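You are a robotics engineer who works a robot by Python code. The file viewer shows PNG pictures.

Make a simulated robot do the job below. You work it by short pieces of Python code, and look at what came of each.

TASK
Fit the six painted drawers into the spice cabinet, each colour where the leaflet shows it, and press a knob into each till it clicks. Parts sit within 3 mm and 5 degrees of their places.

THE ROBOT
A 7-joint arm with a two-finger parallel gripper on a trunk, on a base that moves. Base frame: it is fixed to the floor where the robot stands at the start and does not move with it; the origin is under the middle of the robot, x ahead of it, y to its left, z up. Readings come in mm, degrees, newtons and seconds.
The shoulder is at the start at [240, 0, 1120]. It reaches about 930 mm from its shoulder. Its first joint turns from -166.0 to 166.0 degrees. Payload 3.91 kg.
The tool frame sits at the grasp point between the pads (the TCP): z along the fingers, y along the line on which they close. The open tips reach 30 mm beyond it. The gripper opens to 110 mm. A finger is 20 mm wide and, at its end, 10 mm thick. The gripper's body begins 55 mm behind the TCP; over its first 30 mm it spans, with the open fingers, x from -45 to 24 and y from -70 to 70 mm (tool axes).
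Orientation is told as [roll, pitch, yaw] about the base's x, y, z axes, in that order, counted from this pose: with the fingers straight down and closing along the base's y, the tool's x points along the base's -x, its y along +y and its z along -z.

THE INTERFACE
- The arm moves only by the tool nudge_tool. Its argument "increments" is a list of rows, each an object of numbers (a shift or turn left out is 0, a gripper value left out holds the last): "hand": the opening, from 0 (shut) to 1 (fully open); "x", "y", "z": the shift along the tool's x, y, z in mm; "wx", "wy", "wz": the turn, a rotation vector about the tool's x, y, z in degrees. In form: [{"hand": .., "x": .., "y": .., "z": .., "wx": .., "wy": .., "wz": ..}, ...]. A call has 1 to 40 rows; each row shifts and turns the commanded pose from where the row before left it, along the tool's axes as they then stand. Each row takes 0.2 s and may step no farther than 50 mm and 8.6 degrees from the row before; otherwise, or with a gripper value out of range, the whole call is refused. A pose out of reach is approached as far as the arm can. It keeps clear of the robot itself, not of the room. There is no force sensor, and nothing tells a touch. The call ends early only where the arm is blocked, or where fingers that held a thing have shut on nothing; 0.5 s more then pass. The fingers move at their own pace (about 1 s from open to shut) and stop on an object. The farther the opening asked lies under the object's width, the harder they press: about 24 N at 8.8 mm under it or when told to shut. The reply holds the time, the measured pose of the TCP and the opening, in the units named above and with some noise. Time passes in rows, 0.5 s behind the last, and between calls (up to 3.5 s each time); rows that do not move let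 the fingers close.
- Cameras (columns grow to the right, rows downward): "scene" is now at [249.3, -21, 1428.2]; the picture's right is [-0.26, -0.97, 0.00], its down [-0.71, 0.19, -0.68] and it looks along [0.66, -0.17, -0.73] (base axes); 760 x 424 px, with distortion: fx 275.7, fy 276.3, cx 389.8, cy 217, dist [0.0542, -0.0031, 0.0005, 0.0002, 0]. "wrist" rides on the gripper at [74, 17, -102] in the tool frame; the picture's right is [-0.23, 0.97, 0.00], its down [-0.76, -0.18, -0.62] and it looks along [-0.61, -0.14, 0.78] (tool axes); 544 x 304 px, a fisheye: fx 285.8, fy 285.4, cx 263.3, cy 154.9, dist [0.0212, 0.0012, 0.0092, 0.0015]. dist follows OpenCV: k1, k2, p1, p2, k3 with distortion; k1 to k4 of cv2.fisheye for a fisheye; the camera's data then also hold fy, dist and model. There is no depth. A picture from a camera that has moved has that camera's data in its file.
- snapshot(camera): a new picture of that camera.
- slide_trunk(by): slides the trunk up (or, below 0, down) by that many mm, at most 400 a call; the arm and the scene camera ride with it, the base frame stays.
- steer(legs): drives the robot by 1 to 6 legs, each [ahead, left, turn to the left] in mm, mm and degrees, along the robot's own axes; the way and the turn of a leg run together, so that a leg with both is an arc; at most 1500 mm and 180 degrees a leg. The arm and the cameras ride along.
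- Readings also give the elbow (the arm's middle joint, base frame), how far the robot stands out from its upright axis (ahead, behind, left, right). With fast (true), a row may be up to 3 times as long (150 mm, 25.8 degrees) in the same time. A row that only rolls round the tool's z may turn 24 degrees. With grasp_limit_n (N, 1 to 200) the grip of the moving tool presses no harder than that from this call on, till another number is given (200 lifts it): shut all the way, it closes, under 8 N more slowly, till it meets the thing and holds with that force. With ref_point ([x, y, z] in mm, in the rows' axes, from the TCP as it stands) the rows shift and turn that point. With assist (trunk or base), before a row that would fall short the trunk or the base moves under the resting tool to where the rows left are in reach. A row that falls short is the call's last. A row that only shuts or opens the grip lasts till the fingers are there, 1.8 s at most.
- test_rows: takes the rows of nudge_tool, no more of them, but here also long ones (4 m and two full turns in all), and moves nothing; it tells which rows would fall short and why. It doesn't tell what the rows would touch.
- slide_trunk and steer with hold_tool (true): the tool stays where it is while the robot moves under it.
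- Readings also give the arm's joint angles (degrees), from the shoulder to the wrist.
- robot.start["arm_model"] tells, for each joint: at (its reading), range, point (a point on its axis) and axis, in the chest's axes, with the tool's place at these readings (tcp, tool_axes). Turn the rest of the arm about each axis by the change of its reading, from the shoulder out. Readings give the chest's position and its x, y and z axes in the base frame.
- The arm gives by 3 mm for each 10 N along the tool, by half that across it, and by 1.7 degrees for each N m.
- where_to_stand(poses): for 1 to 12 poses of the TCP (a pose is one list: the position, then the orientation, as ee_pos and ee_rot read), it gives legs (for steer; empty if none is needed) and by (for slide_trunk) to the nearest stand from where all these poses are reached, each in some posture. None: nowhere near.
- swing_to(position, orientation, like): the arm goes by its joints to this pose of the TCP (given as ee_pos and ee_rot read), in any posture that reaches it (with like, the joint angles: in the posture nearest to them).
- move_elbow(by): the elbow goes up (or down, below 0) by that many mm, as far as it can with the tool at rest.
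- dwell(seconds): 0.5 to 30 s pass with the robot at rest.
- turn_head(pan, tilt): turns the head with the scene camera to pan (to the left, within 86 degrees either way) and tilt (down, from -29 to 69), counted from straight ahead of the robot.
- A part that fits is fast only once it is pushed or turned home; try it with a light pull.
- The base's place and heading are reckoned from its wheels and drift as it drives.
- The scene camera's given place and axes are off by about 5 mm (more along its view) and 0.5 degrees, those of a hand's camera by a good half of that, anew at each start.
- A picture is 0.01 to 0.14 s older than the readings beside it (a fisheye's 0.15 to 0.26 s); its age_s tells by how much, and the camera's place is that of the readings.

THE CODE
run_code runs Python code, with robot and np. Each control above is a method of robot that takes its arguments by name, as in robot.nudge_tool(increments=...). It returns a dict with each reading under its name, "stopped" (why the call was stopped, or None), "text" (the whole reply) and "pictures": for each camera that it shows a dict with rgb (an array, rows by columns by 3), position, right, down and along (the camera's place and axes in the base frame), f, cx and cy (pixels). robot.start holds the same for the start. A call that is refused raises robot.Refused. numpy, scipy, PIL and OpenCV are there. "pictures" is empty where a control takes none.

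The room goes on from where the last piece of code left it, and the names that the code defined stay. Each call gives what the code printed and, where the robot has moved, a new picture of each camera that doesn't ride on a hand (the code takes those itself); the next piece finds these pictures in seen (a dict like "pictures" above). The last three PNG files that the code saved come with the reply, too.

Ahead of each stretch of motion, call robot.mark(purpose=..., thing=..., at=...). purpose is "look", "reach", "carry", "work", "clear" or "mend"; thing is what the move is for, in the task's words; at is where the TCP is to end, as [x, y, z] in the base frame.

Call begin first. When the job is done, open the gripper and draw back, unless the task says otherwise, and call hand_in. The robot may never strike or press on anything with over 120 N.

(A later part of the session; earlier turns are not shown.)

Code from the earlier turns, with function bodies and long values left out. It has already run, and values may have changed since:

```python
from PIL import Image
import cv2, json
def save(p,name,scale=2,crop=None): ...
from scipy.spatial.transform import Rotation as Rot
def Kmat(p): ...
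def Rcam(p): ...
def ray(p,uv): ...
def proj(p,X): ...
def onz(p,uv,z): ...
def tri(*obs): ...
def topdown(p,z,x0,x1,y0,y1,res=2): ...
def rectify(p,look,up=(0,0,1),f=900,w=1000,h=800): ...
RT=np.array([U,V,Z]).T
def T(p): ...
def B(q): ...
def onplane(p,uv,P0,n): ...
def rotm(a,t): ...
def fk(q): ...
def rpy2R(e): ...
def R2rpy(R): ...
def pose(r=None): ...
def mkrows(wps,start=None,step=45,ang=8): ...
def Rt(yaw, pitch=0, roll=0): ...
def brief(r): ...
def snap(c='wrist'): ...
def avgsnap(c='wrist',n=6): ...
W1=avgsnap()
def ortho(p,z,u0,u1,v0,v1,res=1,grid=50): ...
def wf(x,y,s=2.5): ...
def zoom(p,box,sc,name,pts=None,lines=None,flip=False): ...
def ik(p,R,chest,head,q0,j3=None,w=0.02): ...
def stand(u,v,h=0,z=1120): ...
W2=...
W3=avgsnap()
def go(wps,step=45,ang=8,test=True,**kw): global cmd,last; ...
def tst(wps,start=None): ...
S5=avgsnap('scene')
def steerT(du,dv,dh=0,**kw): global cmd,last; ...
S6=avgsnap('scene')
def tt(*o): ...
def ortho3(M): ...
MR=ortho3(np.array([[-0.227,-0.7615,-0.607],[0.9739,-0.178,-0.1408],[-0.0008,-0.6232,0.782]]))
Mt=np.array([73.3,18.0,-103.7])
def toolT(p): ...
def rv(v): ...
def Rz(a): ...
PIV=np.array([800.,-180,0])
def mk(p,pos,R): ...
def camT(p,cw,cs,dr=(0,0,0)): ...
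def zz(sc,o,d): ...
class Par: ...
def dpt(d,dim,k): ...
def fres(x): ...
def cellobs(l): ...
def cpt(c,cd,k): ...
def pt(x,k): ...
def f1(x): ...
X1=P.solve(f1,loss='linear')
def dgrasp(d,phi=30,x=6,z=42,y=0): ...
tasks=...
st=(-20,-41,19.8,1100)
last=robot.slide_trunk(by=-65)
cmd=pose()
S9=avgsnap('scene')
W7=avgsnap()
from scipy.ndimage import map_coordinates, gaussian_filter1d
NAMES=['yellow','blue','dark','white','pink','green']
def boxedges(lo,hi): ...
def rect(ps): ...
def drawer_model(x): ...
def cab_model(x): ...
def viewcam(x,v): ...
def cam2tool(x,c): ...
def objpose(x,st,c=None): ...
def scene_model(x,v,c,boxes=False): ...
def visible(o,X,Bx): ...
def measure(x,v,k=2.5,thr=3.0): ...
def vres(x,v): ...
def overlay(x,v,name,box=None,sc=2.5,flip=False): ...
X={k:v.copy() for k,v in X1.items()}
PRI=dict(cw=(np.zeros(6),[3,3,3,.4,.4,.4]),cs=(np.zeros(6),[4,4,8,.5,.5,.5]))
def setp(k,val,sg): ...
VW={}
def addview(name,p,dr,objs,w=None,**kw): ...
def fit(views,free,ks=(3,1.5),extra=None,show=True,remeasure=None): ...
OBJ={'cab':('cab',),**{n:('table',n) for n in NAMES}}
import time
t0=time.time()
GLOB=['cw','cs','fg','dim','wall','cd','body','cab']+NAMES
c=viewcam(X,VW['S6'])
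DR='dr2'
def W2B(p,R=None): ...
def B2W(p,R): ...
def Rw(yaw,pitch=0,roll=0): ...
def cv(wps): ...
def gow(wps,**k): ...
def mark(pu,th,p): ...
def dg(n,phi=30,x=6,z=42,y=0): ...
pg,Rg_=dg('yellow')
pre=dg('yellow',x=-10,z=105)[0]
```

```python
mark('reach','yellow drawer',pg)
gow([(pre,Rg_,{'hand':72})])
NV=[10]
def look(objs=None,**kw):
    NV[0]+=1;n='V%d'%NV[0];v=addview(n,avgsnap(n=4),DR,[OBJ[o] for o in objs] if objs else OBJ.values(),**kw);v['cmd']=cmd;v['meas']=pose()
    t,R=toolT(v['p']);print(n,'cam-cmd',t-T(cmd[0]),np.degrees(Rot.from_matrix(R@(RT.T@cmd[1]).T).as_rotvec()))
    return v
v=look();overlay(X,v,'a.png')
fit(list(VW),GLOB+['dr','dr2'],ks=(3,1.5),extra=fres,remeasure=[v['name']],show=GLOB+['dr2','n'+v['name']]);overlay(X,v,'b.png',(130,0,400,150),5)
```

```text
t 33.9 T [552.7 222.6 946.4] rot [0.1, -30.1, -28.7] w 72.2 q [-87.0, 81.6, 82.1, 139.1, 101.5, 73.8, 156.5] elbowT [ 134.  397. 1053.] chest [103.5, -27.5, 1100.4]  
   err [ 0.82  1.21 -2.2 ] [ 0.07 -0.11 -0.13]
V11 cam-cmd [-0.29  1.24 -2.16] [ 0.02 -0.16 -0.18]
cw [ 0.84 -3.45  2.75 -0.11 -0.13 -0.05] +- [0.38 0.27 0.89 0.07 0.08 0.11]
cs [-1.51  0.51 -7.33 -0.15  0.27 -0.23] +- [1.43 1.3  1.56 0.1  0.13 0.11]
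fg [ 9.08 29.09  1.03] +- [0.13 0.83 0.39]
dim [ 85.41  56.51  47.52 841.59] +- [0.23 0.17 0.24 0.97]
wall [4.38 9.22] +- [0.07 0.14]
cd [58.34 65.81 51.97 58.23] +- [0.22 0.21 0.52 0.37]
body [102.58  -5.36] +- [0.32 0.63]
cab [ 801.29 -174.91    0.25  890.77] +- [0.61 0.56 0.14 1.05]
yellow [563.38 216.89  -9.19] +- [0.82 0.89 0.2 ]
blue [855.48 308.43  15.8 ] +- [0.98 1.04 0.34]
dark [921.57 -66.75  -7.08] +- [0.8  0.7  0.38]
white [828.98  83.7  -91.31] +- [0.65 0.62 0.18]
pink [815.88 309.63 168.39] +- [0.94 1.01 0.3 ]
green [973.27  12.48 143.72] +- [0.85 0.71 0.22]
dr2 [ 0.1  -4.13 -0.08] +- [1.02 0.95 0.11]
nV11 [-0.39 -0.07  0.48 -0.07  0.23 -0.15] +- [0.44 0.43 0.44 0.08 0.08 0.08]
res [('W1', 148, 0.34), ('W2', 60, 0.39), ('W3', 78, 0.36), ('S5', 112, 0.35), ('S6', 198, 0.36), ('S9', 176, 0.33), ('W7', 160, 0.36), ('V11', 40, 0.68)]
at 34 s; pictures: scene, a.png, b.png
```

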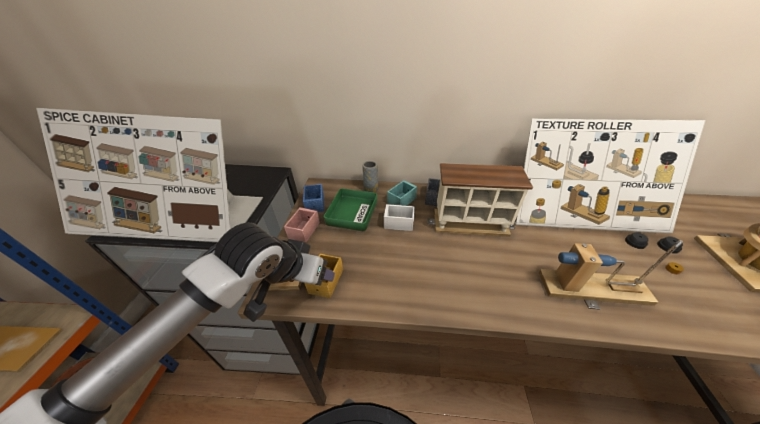

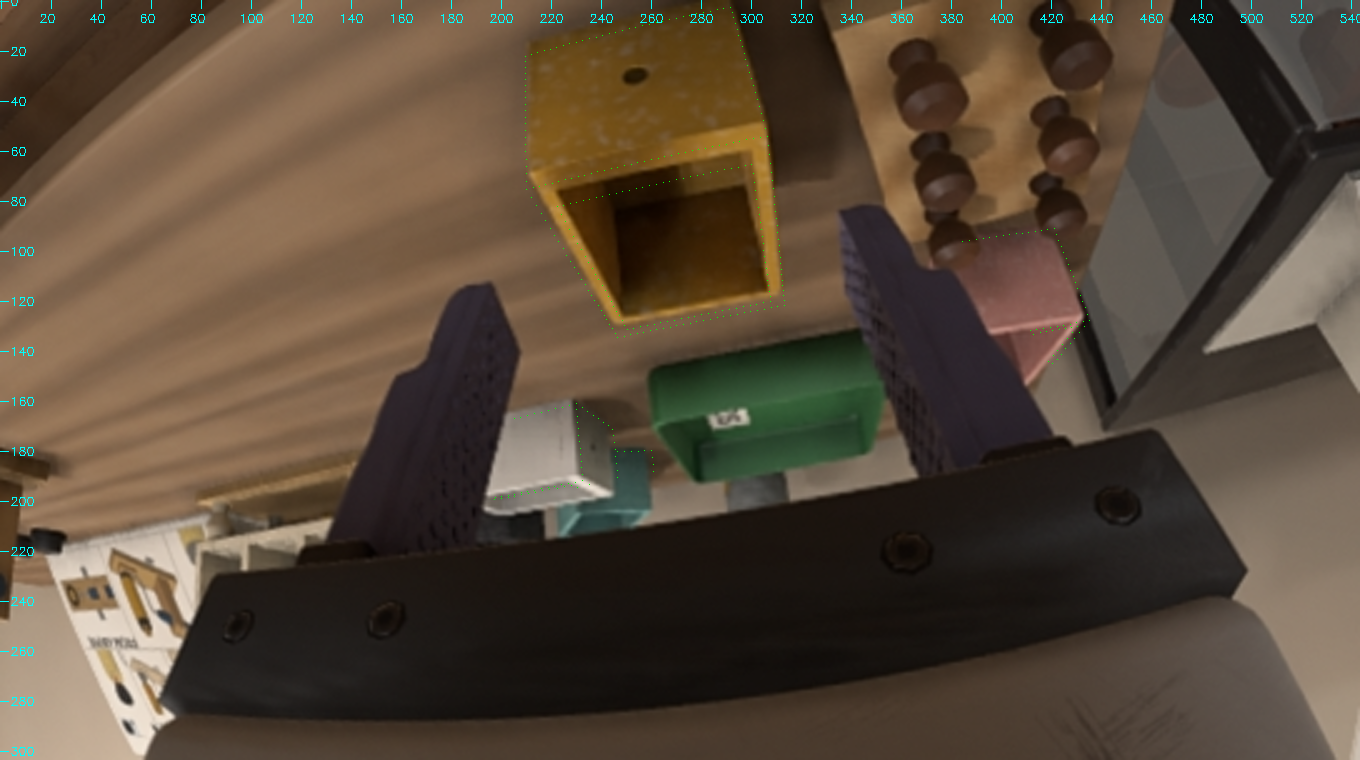

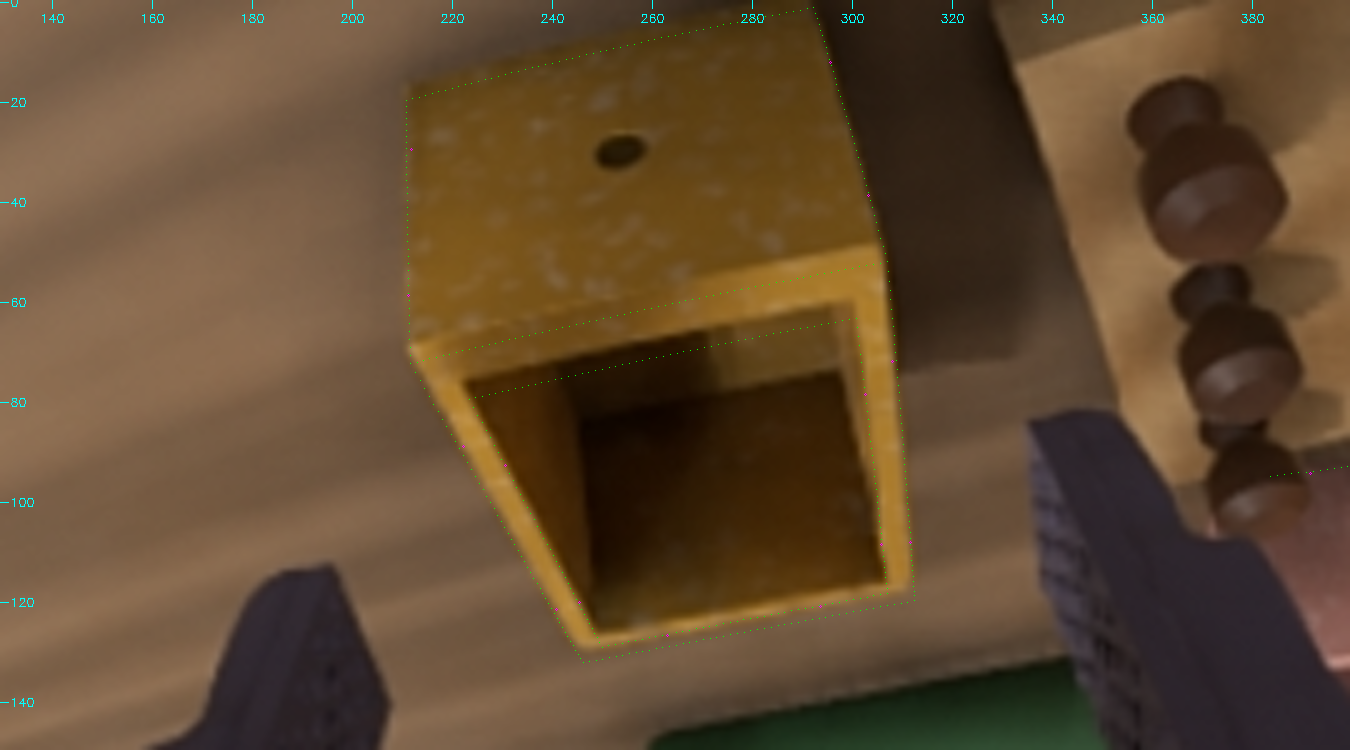

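```python
fit(list(VW),GLOB+['dr','dr2'],ks=(8,5,2,1.5),extra=fres,remeasure=[v['name']],show=True);overlay(X,v,'b.png',(130,0,450,220),4.5)
```

```text
cw [ 0.44 -3.47  3.3  -0.11 -0.   -0.09] +- [0.38 0.27 0.88 0.07 0.07 0.11]
cs [-1.25  2.11 -8.56 -0.15  0.22 -0.3 ] +- [1.43 1.29 1.55 0.1  0.12 0.11]
fg [ 9.06 29.6   0.92] +- [0.13 0.83 0.4 ]
dim [ 85.69  56.76  47.55 839.32] +- [0.22 0.16 0.24 0.93]
wall [4.39 9.28] +- [0.07 0.13]
cd [58.56 66.07 52.   58.4 ] +- [0.22 0.21 0.52 0.37]
body [102.98  -5.78] +- [0.32 0.61]
cab [ 801.36 -175.2     0.34  888.73] +- [0.61 0.56 0.14 1.03]
yellow [562.03 217.69  -9.09] +- [0.8  0.89 0.19]
blue [854.99 309.77  15.84] +- [0.98 1.03 0.34]
dark [921.78 -66.51  -7.02] +- [0.79 0.7  0.38]
white [828.81  84.3  -91.26] +- [0.65 0.61 0.18]
pink [815.38 310.98 168.45] +- [0.94 1.   0.3 ]
green [973.63  13.02 143.79] +- [0.85 0.71 0.22]
dr [ 2.33 -0.19  0.16] +- [2.   1.9  0.16]
dr2 [-0.33 -3.6  -0.11] +- [1.02 0.95 0.11]
nW1 [-0.06  0.57 -0.23 -0.04  0.11 -0.04] +- [0.43 0.43 0.43 0.08 0.07 0.08]
nW2 [ 0.47 -0.39  0.42 -0.11 -0.34  0.05] +- [0.43 0.44 0.43 0.08 0.08 0.08]
nW3 [-0.36 -0.24 -0.67  0.14  0.18  0.05] +- [0.41 0.41 0.4  0.08 0.08 0.08]
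nS5 [-0.02  0.04  0.04 -0.02 -0.02 -0.06] +- [0.48 0.49 0.48 0.08 0.09 0.09]
nS6 [ 0.02 -0.   -0.08 -0.01 -0.02 -0.01] +- [0.5  0.5  0.47 0.08 0.1  0.1 ]
nS9 [-0.04 -0.02  0.04  0.02  0.04  0.05] +- [0.48 0.49 0.47 0.08 0.09 0.09]
nW7 [-0.19 -0.06 -0.07  0.01 -0.08  0.18] +- [0.42 0.43 0.4  0.07 0.08 0.08]
nV11 [ 0.23  0.07  0.67  0.06  0.22 -0.19] +- [0.43 0.43 0.44 0.08 0.08 0.08]
res [('W1', 148, 0.35), ('W2', 60, 0.35), ('W3', 78, 0.39), ('S5', 112, 0.35), ('S6', 198, 0.37), ('S9', 176, 0.35), ('W7', 160, 0.37), ('V11', 50, 0.39)]
at 34 s; pictures: b.png
```

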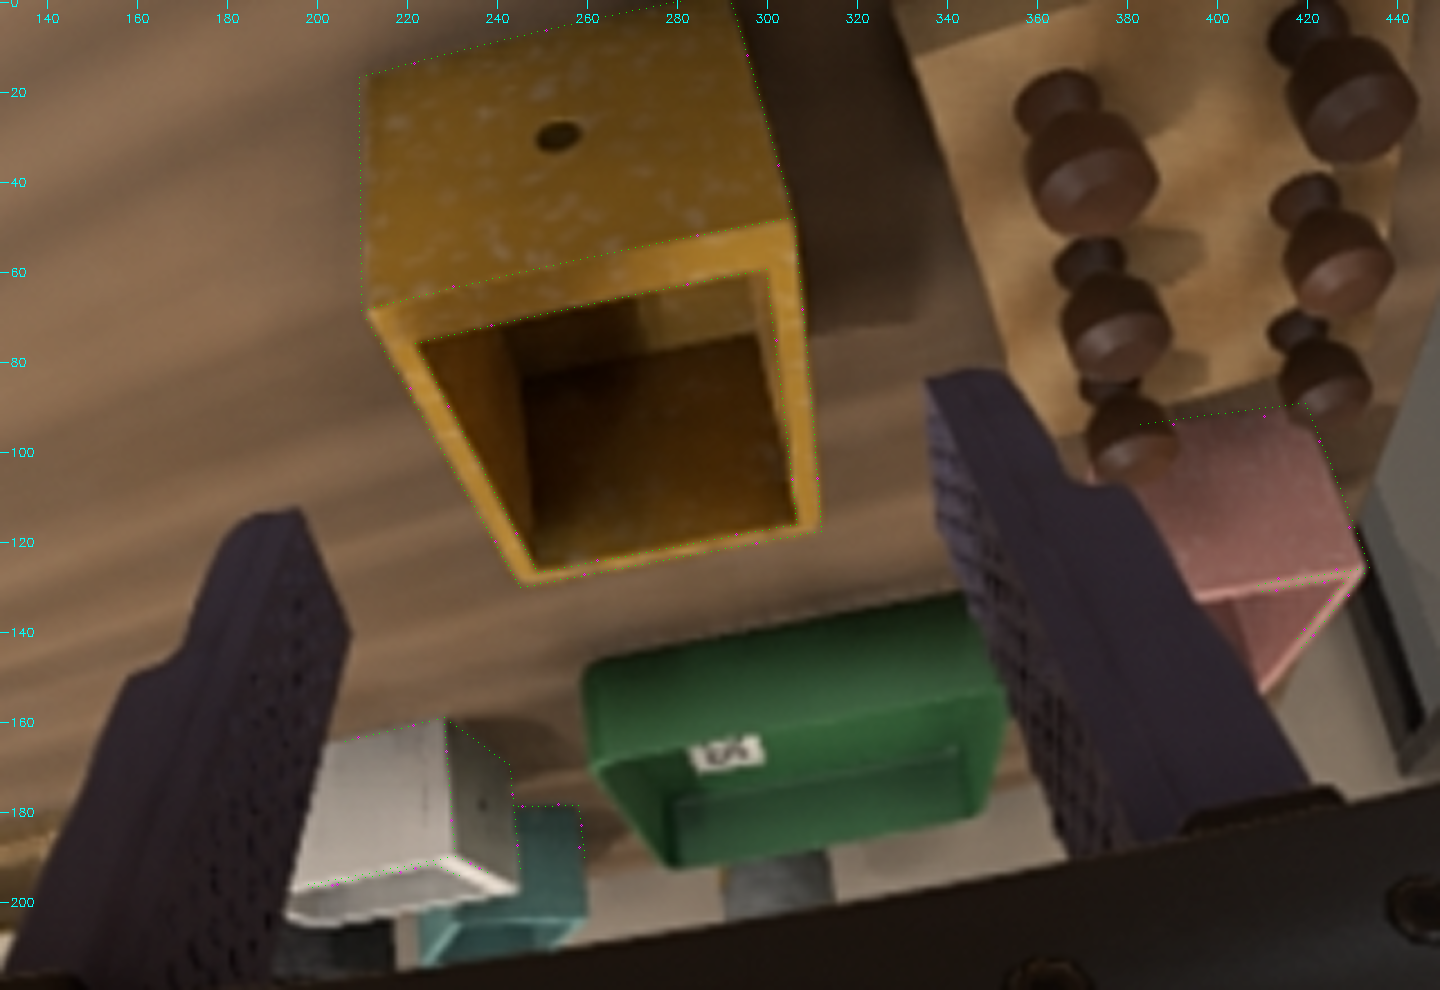

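```python
def sync(v):
    global cmd
    t,R=toolT(v['p']);cmd=(B(t),RT@R)
sync(v)
pg,Rg_=dg('yellow')
gow([(pg+[-3,0,22],Rg_,{'step':25}),(pg,Rg_,{'step':12}),(pg,Rg_),(pg,Rg_,{'hand':0})])
def held(n,phi=30,x=6,z=42,y=0,key=None):
    key=key or 'h'+n
    R=Rw(0,phi);setp(key,[0]*6,[3,1,3,.7,3,.7]);OBJ[n]=('hand',key,R.T@-np.array([x,y,z]),R.T)
held('yellow')
mark('carry','yellow drawer',[772,-241,932])
gow([(pg+[0,-3,25],Rg_,{'step':13}),(pg+[10,-45,70],Rw(-9,30)),([630,-20,985],Rw(-3,30))])
v=look();fit([v['name']],['hyellow'],ks=(8,4,2));overlay(X,v,'a.png',flip=True)
```

```text
t 36.3 T [568.3 218.8 882.8] rot [0.0, -30.0, -28.6] w 56.5 q [-85.5, 77.0, 92.5, 136.7, 112.5, 70.0, 156.3] elbowT [ 142.  389. 1018.] chest [103.5, -27.5, 1099.9]  
   err [ 0.75 -1.06  1.48] [-0.    0.    0.18]
t 38.6 T [632.4 -15.3 987.1] rot [0.2, -29.7, -22.7] w 56.5 q [-38.6, 91.7, 78.8, 134.9, 109.5, 88.4, 106.8] elbowT [ 420.  328. 1119.] chest [102.3, -27.2, 1098.7]  
   err [2.35 1.43 2.1 ] [0.19 0.29 0.09]
V12 cam-cmd [5.04 1.38 0.32] [ 0.1   0.29 -0.03]
hyellow [-0.67 -0.25  0.48  0.1   0.02 -0.01] +- [0.36 0.13 0.14 0.29 0.27 0.29]
nV12 [-1.51 -0.16 -0.69  0.23 -0.18  0.21] +- [0.27 0.37 0.34 0.06 0.05 0.02]
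res [('V12', 82, 0.53)]
at 39 s; pictures: scene, a.png
```

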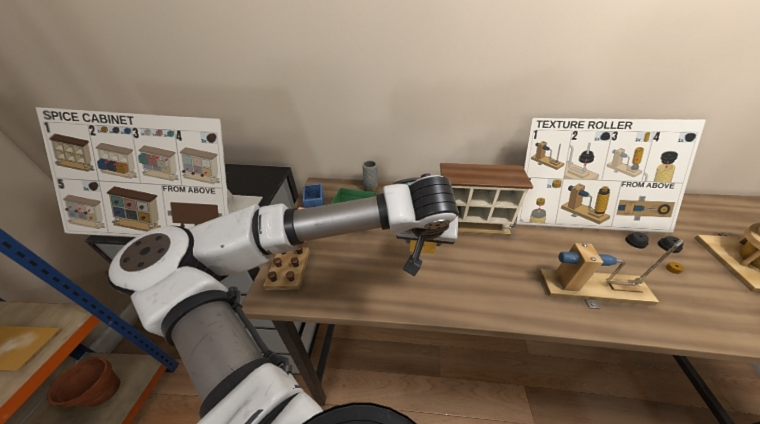

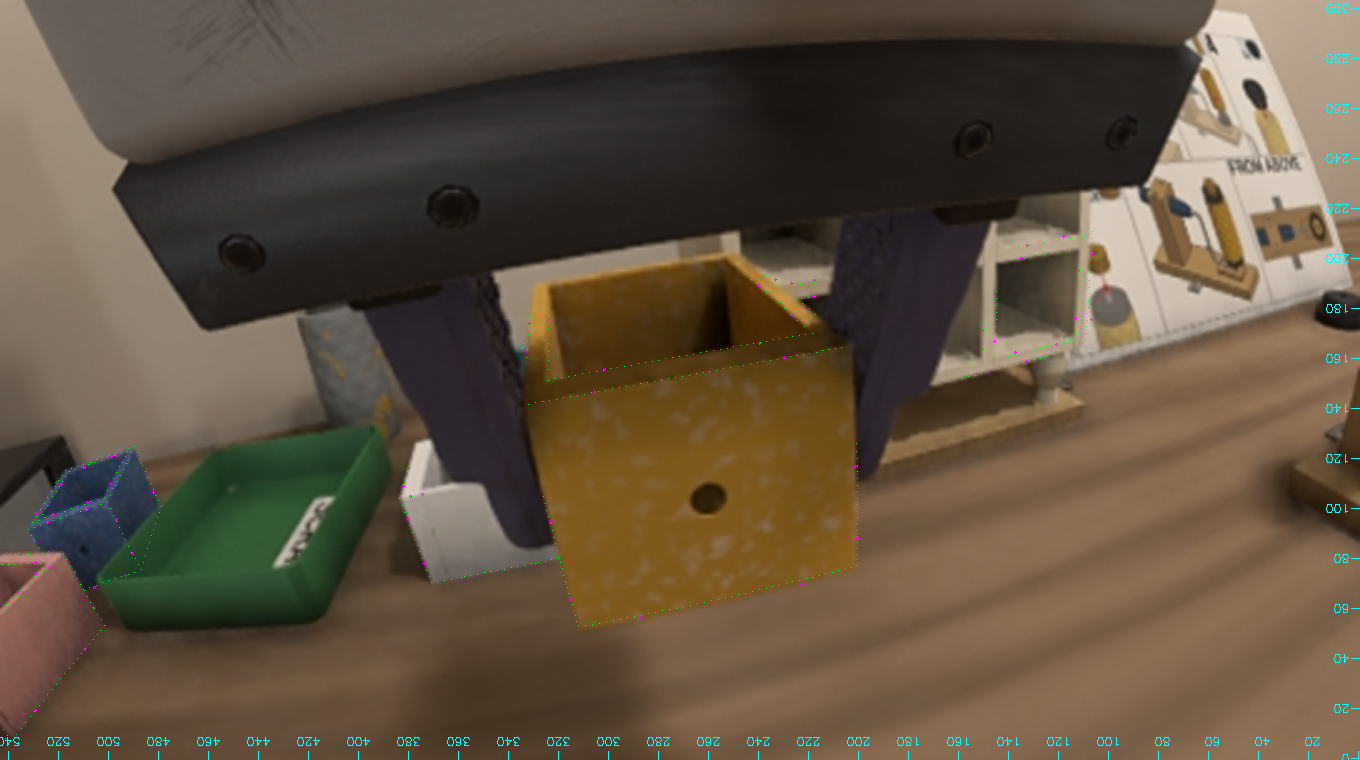

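```python
print(T(v['p']['position']),v['p']['age_s'])
for i in range(3):
    r_=robot.snapshot(camera='wrist');q=r_['pictures']['wrist'];print(T(q['position']),q['age_s'],[k for k in r_])
print(np.abs(q['rgb'].astype(float)-v['p']['rgb']).mean())
for k in VW: PRI['n'+k]=(np.zeros(6),[1.]*3+[.17]*3)
def addview(name,p,dr,objs,w=None,**kw):
    VW[name]=dict(name=name,p=p,dr=dr,objs=list(objs),w=last['grip_width'] if w is None else w,**kw)
    setp('n'+name,[0]*6,[1.]*3+[.17]*3);return VW[name]
v2=look();fit(['V12',v2['name']],['hyellow'],ks=(4,2))
print(robot.test_rows(increments=[{'x':0}]))
```

```text
[ 521.06    8.4  1039.1 ] 0.187
[ 521.06    8.4  1039.1 ] 0.187 ['stopped', 'text', 'taken', 'pictures']
[ 521.06    8.4  1039.1 ] 0.187 ['stopped', 'text', 'taken', 'pictures']
[ 521.06    8.4  1039.1 ] 0.187 ['stopped', 'text', 'taken', 'pictures']
3.7287776541537667
V13 cam-cmd [5.04 1.38 0.32] [ 0.1   0.29 -0.03]
hyellow [-0.58 -0.25  0.43  0.05 -0.   -0.04] +- [0.25 0.09 0.1  0.22 0.19 0.22]
nV12 [-2.8   0.4  -1.18  0.04 -0.26  0.23] +- [0.31 0.5  0.49 0.09 0.06 0.02]
nV13 [-0.5  -0.21 -1.96  0.13 -0.03  0.21] +- [0.33 0.48 0.49 0.09 0.06 0.02]
res [('V12', 82, 0.51), ('V13', 80, 0.48)]
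{'stopped': None, 'text': 'every row is in reach', 'every row is in reach': '', 'pictures': {}}
at 39 s; pictures: scene
```

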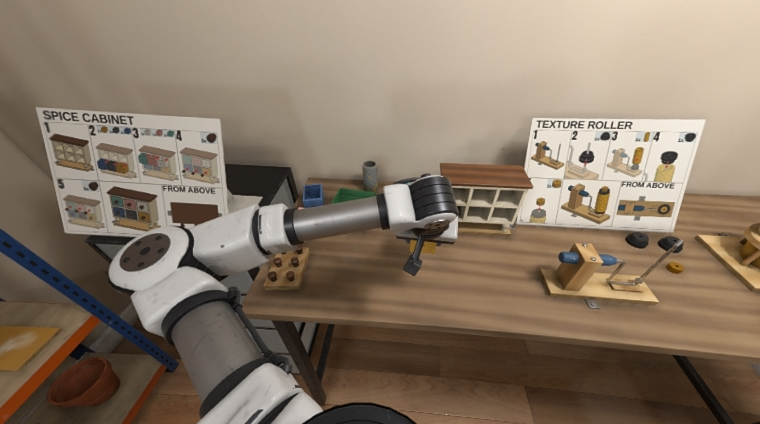

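```python
a=v['p']['rgb'].astype(float);b=v2['p']['rgb'].astype(float)
save(np.clip(128+4*(a-b),0,255).astype(np.uint8)[::-1,::-1],'a.png',2)
for bx in [(20,150,150,220),(380,50,530,130)]:
    print(cv2.phaseCorrelate(a[bx[1]:bx[3],bx[0]:bx[2]].mean(2),b[bx[1]:bx[3],bx[0]:bx[2]].mean(2)))
```

```text
((0.49517303473238883, 0.00828038401959219), 1.0032980249481587)
((0.016281377485157122, 0.008541197380615984), 0.9900612118448424)
at 39 s; pictures: a.png
```

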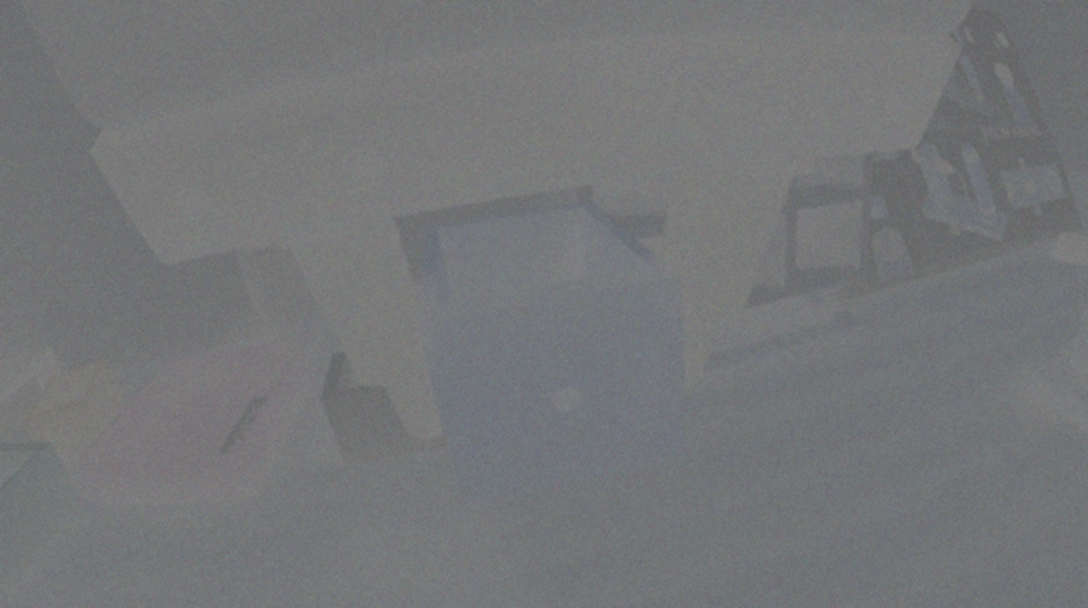

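```python
del VW['V12'];v=v2
def fz(p,box,sc,name,gain=None):
    x0,y0,x1,y1=box;im=p['rgb'][y0:y1,x0:x1].astype(float)
    if gain: im=np.clip((im-gain[0])*255/(gain[1]-gain[0]),0,255)
    save(im.astype(np.uint8)[::-1,::-1],name,sc)
fz(v['p'],(95,110,185,230),9,'a.png');fz(v['p'],(95,110,185,230),9,'b.png',(100,200));overlay(X,v,'c.png',(95,110,185,230),9,True)
```

```text
at 39 s; pictures: a.png, b.png, c.png
```

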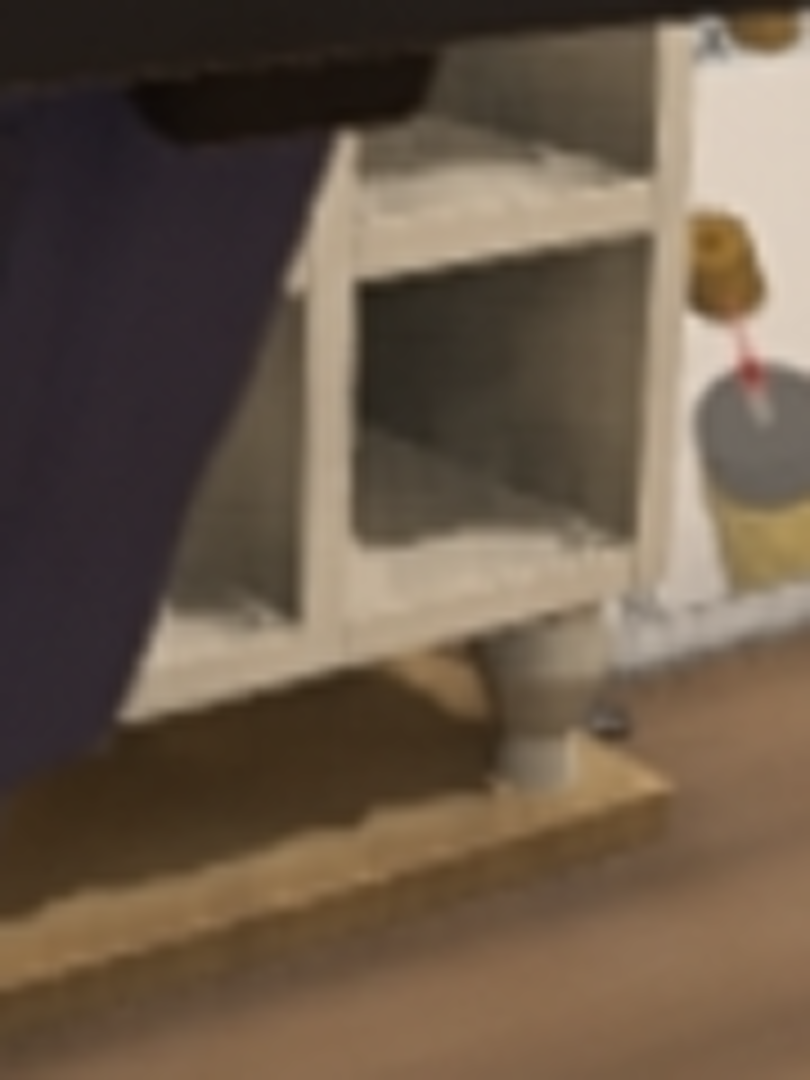

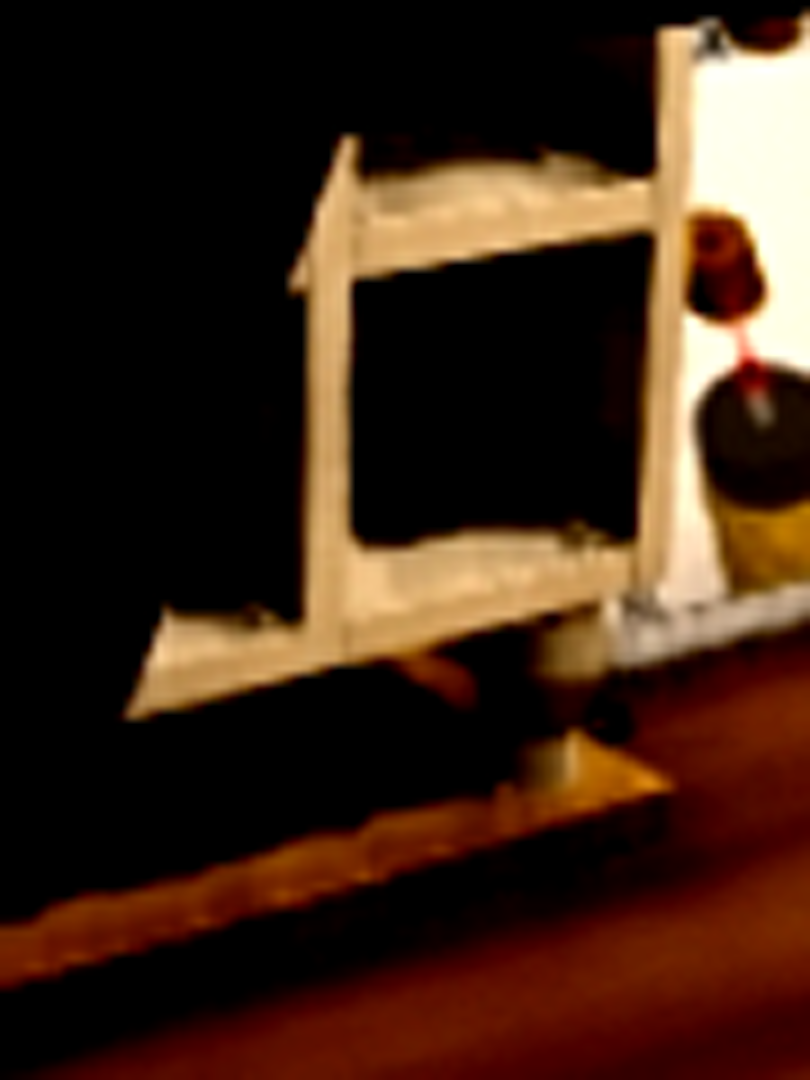

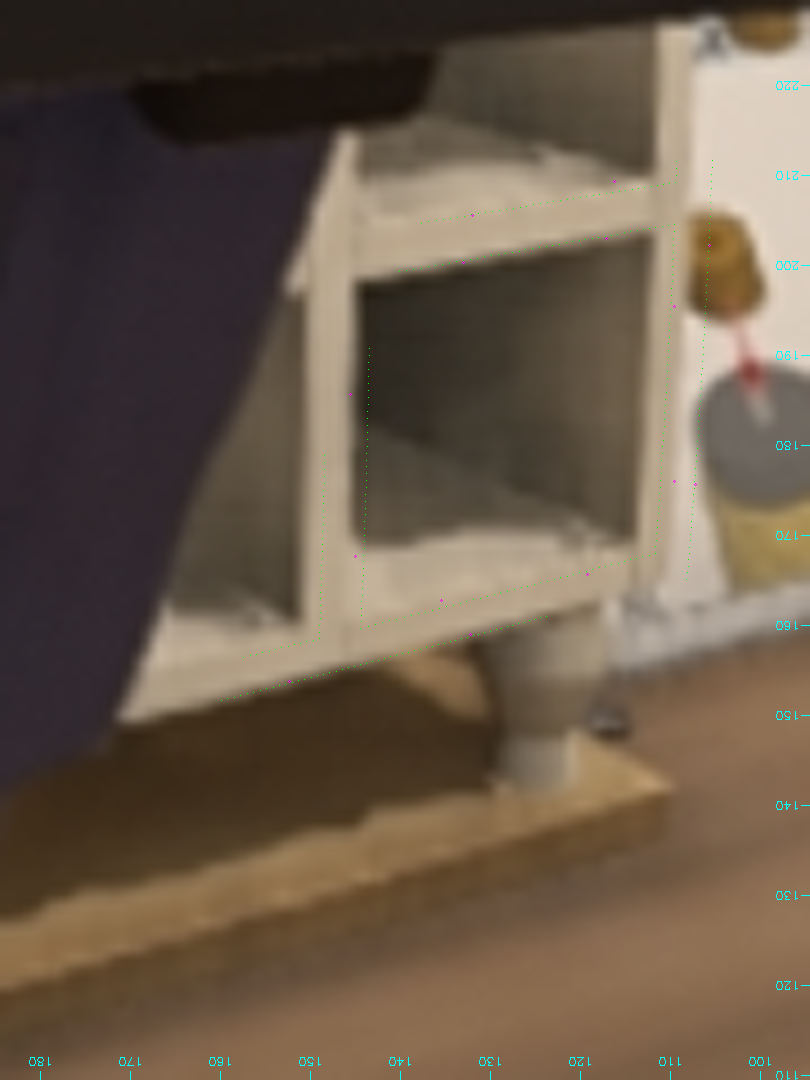

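```python
def cab_model(x):
    w,pv,tb,pz=x['cd'];h=pz-tb;E=[]
    for r_ in (0,1):
        for c in (1,0,-1):
            z0=r_*pz;yl,yr=c*pv+w/2,c*pv-w/2
            E+=[[(0,yl,z0+14),(0,yl,z0+h)],[(0,yr,z0+8),(0,yr,z0+h)],[(0,yl,z0+h),(0,yr,z0+h)]]
    hw=x['body'][0];ru,rw,rz,rb,rt=x['roof'];bu,bw,bz=x['plinth']
    E+=[[(0,-hw+28,-tb),(0,hw-28,-tb)],[(ru,-95,rz),(ru,95,rz)],[(rb,-rw,rt),(rb,rw,rt)],[(0,hw,0),(0,hw,pz+h)]]
    return np.array(E,float),[(np.array([0,-hw,-tb]),np.array([90,hw,rz])),(np.array([ru,-rw,rz]),np.array([rb,rw,rt]))]
CABPOL=[(0,-1,0),(0,1,0),(0,0,-1)]*6+[(0,0,-1),(0,0,1),(0,0,0),(0,1,0)]
STATIC=[(np.array([786.,135,838]),Rz(-7),np.array([0,0,0]),np.array([148,132,37]))]
def scene_model(x,v,c,boxes=False):
    E=[];Bx=list(STATIC);dm=drawer_model(x);PL=[]
    for st in v['objs']:
        e,b=cab_model(x) if st[0]=='cab' else dm
        t,R=objpose(x,st,c);E.append(e@R.T+t)
        if boxes: Bx+=[(t,R,lo,hi) for lo,hi in b];PL+=CABPOL if st[0]=='cab' else [(0,0,0)]*len(e)
    E=np.concatenate(E)
    if not boxes: return E
    v['pol']=np.array(PL,float)
    if v['p']['model']=='fisheye':
        t,R=cam2tool(x,c);w=v['w']/2
        for lo,hi in [((-46,-72,-120),(24.5,72,-54.5)),((-11,w-.5,-55),(11,w+11,31)),((-11,-w-11,-55),(11,-w+.5,31)),((-11,w,-55),(11,w+17,8)),((-11,-w-17,-55),(11,-w,8))]: Bx.append((t,R,np.array(lo),np.array(hi)))
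    return E,Bx
def measure(x,v,k=2.5,thr=2.5):
    c=viewcam(x,v);E,Bx=scene_model(x,v,c,True);im=v['p']['rgb'].astype(float);Hh,Ww=im.shape[:2];M=[]
    ss=np.arange(-k-2,k+2.01,.25)
    for i,(a,b) in enumerate(E):
        if i in v.get('skip',()) or min((a-c['position'])@c['along'],(b-c['position'])@c['along'])<20: continue
        Lp=np.linalg.norm(proj(c,a)-proj(c,b))
        if Lp<9 or Lp>1500: continue
        ts=np.linspace(2.5/Lp,1-2.5/Lp,int(min(Lp-4,120)));X=a+ts[:,None]*(b-a);uv=proj(c,X)
        ok=visible(c['position'],X,Bx)&(uv[:,0]>4)&(uv[:,0]<Ww-5)&(uv[:,1]>4)&(uv[:,1]<Hh-5)
        if 'mask' in v: ok&=v['mask'](uv[:,0],uv[:,1])
        if ok.sum()<5: continue
        ts,X,uv=ts[ok],X[ok],uv[ok];tg=proj(c,X+1e-3*(b-a))-uv;tg/=np.linalg.norm(tg,axis=1)[:,None];nr=np.c_[-tg[:,1],tg[:,0]]
        pol=np.sign(((proj(c,X+v['pol'][i])-uv)*nr).sum())
        S=uv[:,None]+ss[None,:,None]*nr[:,None]
        pr=np.stack([map_coordinates(im[...,ch],[S[...,1],S[...,0]],order=1,mode='nearest') for ch in range(3)],-1)
        G=gaussian_filter1d(pr,2,axis=1,order=1)*4
        lam=(ts-ts.mean())/(ts.max()-ts.min())*2;best=None;os_=np.arange(-k,k+.01,.05);sm=min(k/2,.3+len(ts)*.02)
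        for sl in np.arange(-sm,sm+.01,.1):
            idx=np.clip((os_[None]+sl*lam[:,None]-ss[0])*4,0,len(ss)-1.001);i0=idx.astype(int);fr=(idx-i0)[...,None];ar=np.arange(len(ts))[:,None]
            gv=(G[ar,i0]*(1-fr)+G[ar,i0+1]*fr).mean(0)
            g=-pol*gv.mean(-1) if pol else np.linalg.norm(gv,axis=-1)/1.732;g=gaussian_filter1d(g,3,mode='nearest')
            for j in np.where((g[1:-1]>g[:-2])&(g[1:-1]>=g[2:])&(g[1:-1]>thr))[0]+1:
                sc=(g[j] if pol else np.sqrt(g[j]))*np.exp(-.5*(os_[j]/(k*.7))**2)*np.exp(-.02*sl**2)
                if best is None or sc>best[0]: best=(sc,os_[j],sl,g[j])
        if best is None: continue
        for q in (.2,.8):
            j=int(q*(len(ts)-1)+.5);M.append((i,ts[j],*(uv[j]+(best[1]+best[2]*lam[j])*nr[j]),*nr[j],.2+1.5/len(ts)+1/best[3]))
    v['M']=np.array(M).reshape(-1,7)
setp('cd',[58.6,66.07,8,58.2],3);setp('body',[103],3);setp('roof',[-3,110,116,92,124],3);setp('plinth',[0,0,0],1)
setp('cab',[801.3,-175.2,.3,890.5],5)
GLOB=['cw','cs','fg','dim','wall','cd','body','roof','cab']+NAMES
for n in ('W1','W2','W3'): VW[n]['skip']=[18,19,21]+list(range(2,18,3))
X['nV13'][:]=[-2.8,.4,-1.2,0,-.26,.23]
fit(list(VW),GLOB+['dr','dr2','hyellow'],ks=(2.5,1.5),extra=fres);overlay(X,v,'c.png',(95,110,185,230),9,True);overlay(X,VW['S6'],'b.png',(560,215,750,325),7)
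```

```text
cw [ 0.28 -3.51  2.9  -0.11  0.05 -0.1 ] +- [0.42 0.31 0.92 0.08 0.09 0.11]
cs [-0.33  1.71 -7.64 -0.15  0.16 -0.38] +- [1.58 1.35 1.85 0.12 0.14 0.13]
fg [ 9.05 29.22  0.89] +- [0.13 0.84 0.42]
dim [ 85.52  56.66  47.99 839.5 ] +- [0.24 0.17 0.18 1.09]
wall [4.31 9.2 ] +- [0.05 0.11]
cd [57.79 65.99  7.92 57.96] +- [0.25 0.25 1.74 0.24]
body [102.9] +- [0.4]
roof [ -2.26 109.99 116.42  93.35 123.72] +- [1.47 3.   1.9  0.7  1.78]
cab [ 801.9  -175.62    0.3   891.12] +- [0.82 0.77 0.17 1.9 ]
yellow [562.62 217.23  -9.15] +- [0.97 1.07 0.18]
blue [855.14 309.05  15.99] +- [1.14 1.2  0.27]
dark [922.03 -66.73  -7.14] +- [0.95 0.84 0.33]
white [829.08  83.85 -91.27] +- [0.82 0.79 0.17]
pink [815.55 310.52 168.6 ] +- [1.09 1.19 0.27]
green [973.71  12.78 143.77] +- [1.02 0.88 0.21]
dr [ 1.17 -0.71  0.06] +- [2.43 2.31 0.2 ]
dr2 [-1.63 -4.41 -0.25] +- [1.18 1.1  0.13]
hyellow [-1.15 -0.28  0.43  0.07  0.42 -0.06] +- [0.67 0.18 0.73 0.23 0.14 0.2 ]
nW1 [ 0.29  0.98 -0.12 -0.09  0.06 -0.07] +- [0.72 0.74 0.66 0.1  0.1  0.1 ]
nW2 [ 0.79 -0.77  0.95 -0.13 -0.31  0.12] +- [0.74 0.79 0.65 0.11 0.12 0.11]
nW3 [-0.55 -0.12 -0.93  0.13  0.11  0.04] +- [0.72 0.71 0.66 0.11 0.11 0.1 ]
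nS5 [-0.44 -0.11  0.14 -0.05  0.   -0.09] +- [0.91 0.94 0.88 0.11 0.12 0.12]
nS6 [ 0.03 -0.02 -0.22 -0.01 -0.02  0.  ] +- [0.99 0.99 0.85 0.11 0.14 0.13]
nS9 [0.25 0.14 0.08 0.04 0.03 0.04] +- [0.9  0.93 0.83 0.11 0.12 0.12]
nW7 [ 0.52 -0.14 -0.38 -0.05 -0.02  0.08] +- [0.67 0.7  0.63 0.09 0.09 0.09]
nV11 [ 0.72 -0.45  1.84  0.2   0.32 -0.28] +- [0.68 0.7  0.65 0.09 0.1  0.08]
nV13 [-1.52  0.38 -1.21 -0.01 -0.13  0.18] +- [0.69 0.74 0.66 0.11 0.1  0.08]
res [('W1', 118, 0.33), ('W2', 54, 0.4), ('W3', 58, 0.34), ('S5', 110, 0.32), ('S6', 196, 0.39), ('S9', 178, 0.31), ('W7', 160, 0.38), ('V11', 56, 0.55), ('V13', 76, 0.46)]
at 39 s; pictures: c.png, b.png
```

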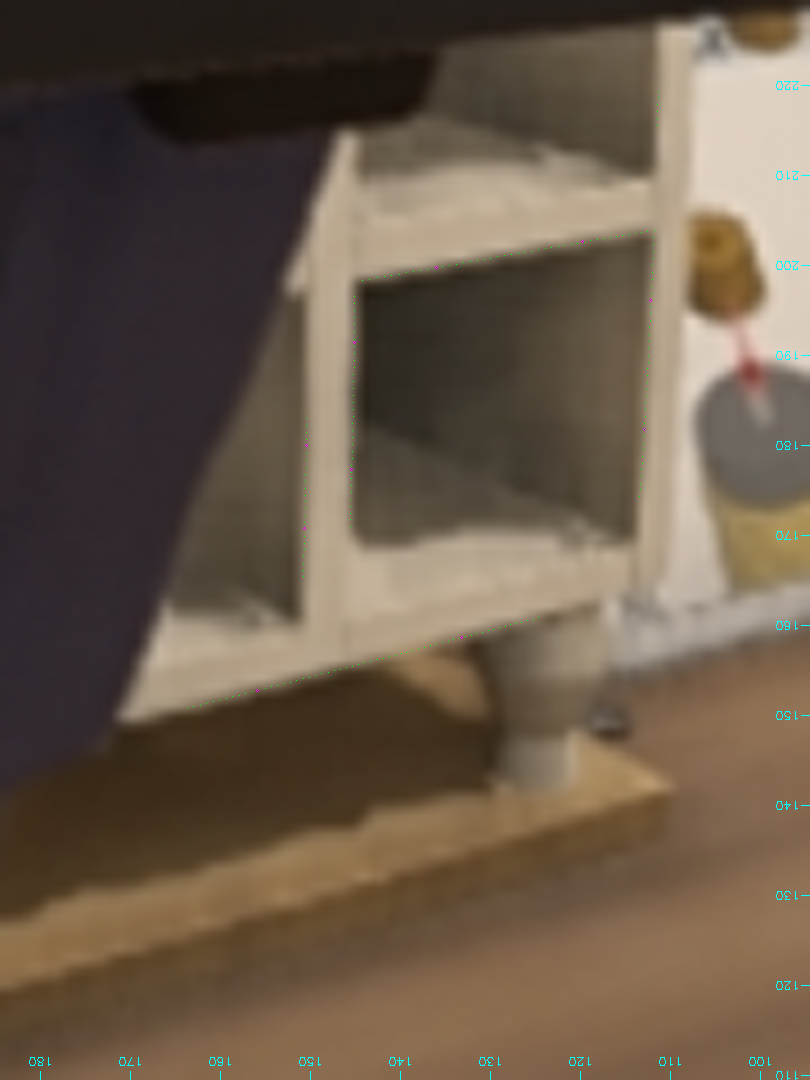

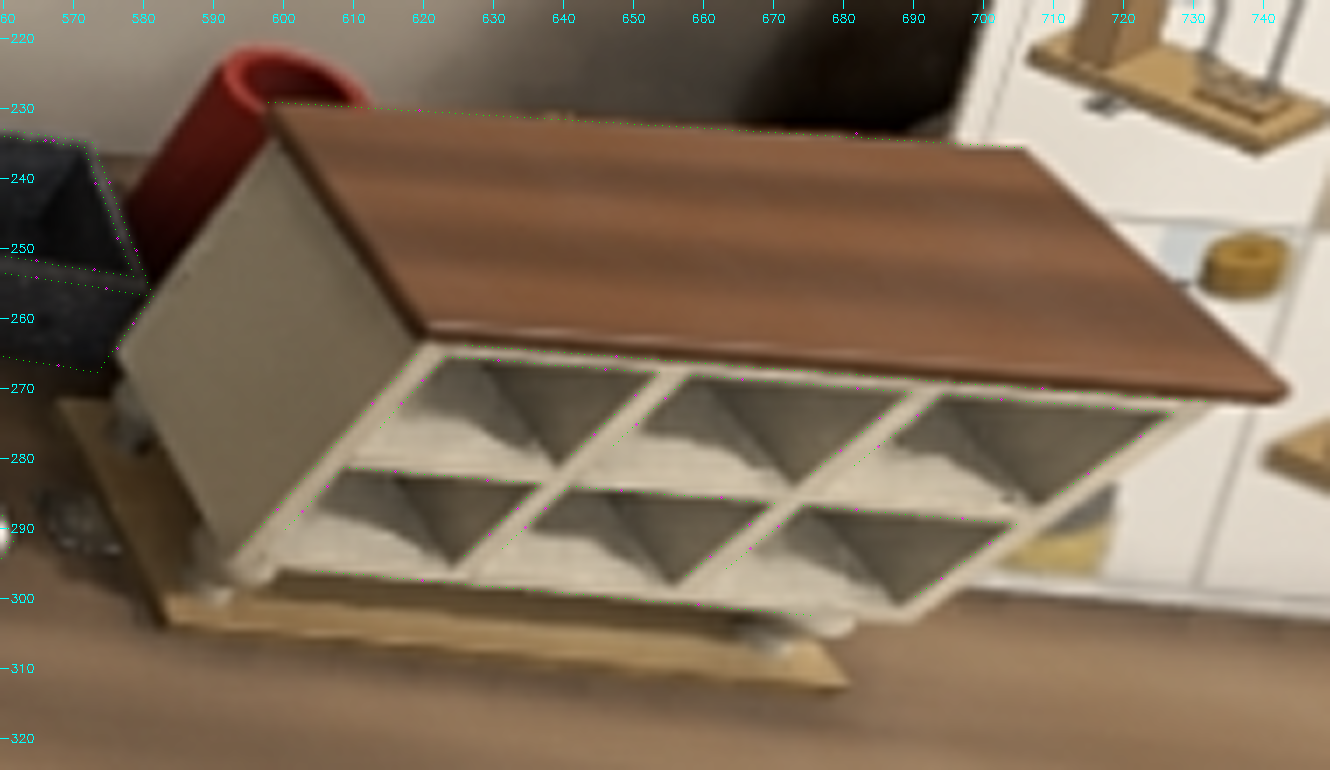

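```python
PRI['cd']=(np.array([58,66,8,58.]),[.3,.3,.15,.3])
def vsync(v):
    global cmd
    t,R=cam2tool(X,viewcam(X,v));c0=B2W(*cmd)
    print('vis-cmd',t-c0[0],np.degrees(Rot.from_matrix(R@c0[1].T).as_rotvec()));cmd=W2B(t,R)
CELL=dict(yellow=(-1,0),dark=(0,0),blue=(1,0),white=(-1,1),pink=(0,1),green=(1,1))
def cellpose(n):
    t,R=objpose(X,('cab',));c,r_=CELL[n];return t+R@np.array([0,c*X['cd'][1],r_*X['cd'][3]]),R
def ins(n,depth,dy=0,dz=0):  # tool pose with the held drawer's rear face `depth` inside its cell
    t,R=cellpose(n);st=OBJ[n];d=X[st[1]];th,Rh=st[2]+st[3]@d[:3],st[3]@rv(d[3:])
    td=t+R@np.array([depth-X['dim'][0],dy,(X['cd'][3]-X['cd'][2]-X['dim'][2])/2+dz]);Rt_=R@Rh.T
    return td-Rt_@th,Rt_
def rel(n,v):
    t,R=cellpose(n);td,Rd=objpose(X,OBJ[n],viewcam(X,v));L,W,H=X['dim'][:3]
    print(n,'rear centre in cell',R.T@(td+Rd@[L,0,H/2]-t)-[0,0,(X['cd'][3]-X['cd'][2])/2],'angles',np.degrees(Rot.from_matrix(R.T@Rd).as_rotvec()))
vsync(v)
p1,R1=ins('yellow',-15)
gow([(p1+[-22,40,8],R1),(p1,R1,{'step':16})])
v=look();overlay(X,v,'a.png',flip=True);fit([v['name']],['hyellow'],ks=(5,2.5,1.5));overlay(X,v,'b.png',(170,40,490,230),4.5,True);rel('yellow',v)
```

```text
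vis-cmd [ 3.47  1.47 -0.89] [ 0.22  0.27 -0.22]
t 40.8 T [ 710.2 -239.2  936.4] rot [-0.3, -30.7, -19.0] w 56.5 q [2.0, 90.3, 89.2, 105.0, 120.2, 89.5, 91.8] elbowT [ 555.  117. 1106.] chest [104.1, -28.0, 1105.7]  
   err [-0.25 -1.42  2.64] [-0.18 -0.28  0.03]
V14 cam-cmd [-0.2  -1.86  2.18] [-0.17 -0.19  0.14]
hyellow [-0.65 -0.28  0.47  0.11 -0.37  0.47] +- [0.26 0.1  0.12 0.22 0.13 0.18]
nV14 [ 0.64  1.09 -1.1  -0.01 -0.25  0.13] +- [0.46 0.27 0.44 0.09 0.08 0.06]
res [('V14', 70, 0.64)]
yellow rear centre in cell [-14.45  -0.74   2.49] angles [-0.11 -0.95  0.4 ]
at 41 s; pictures: scene, a.png, b.png
```

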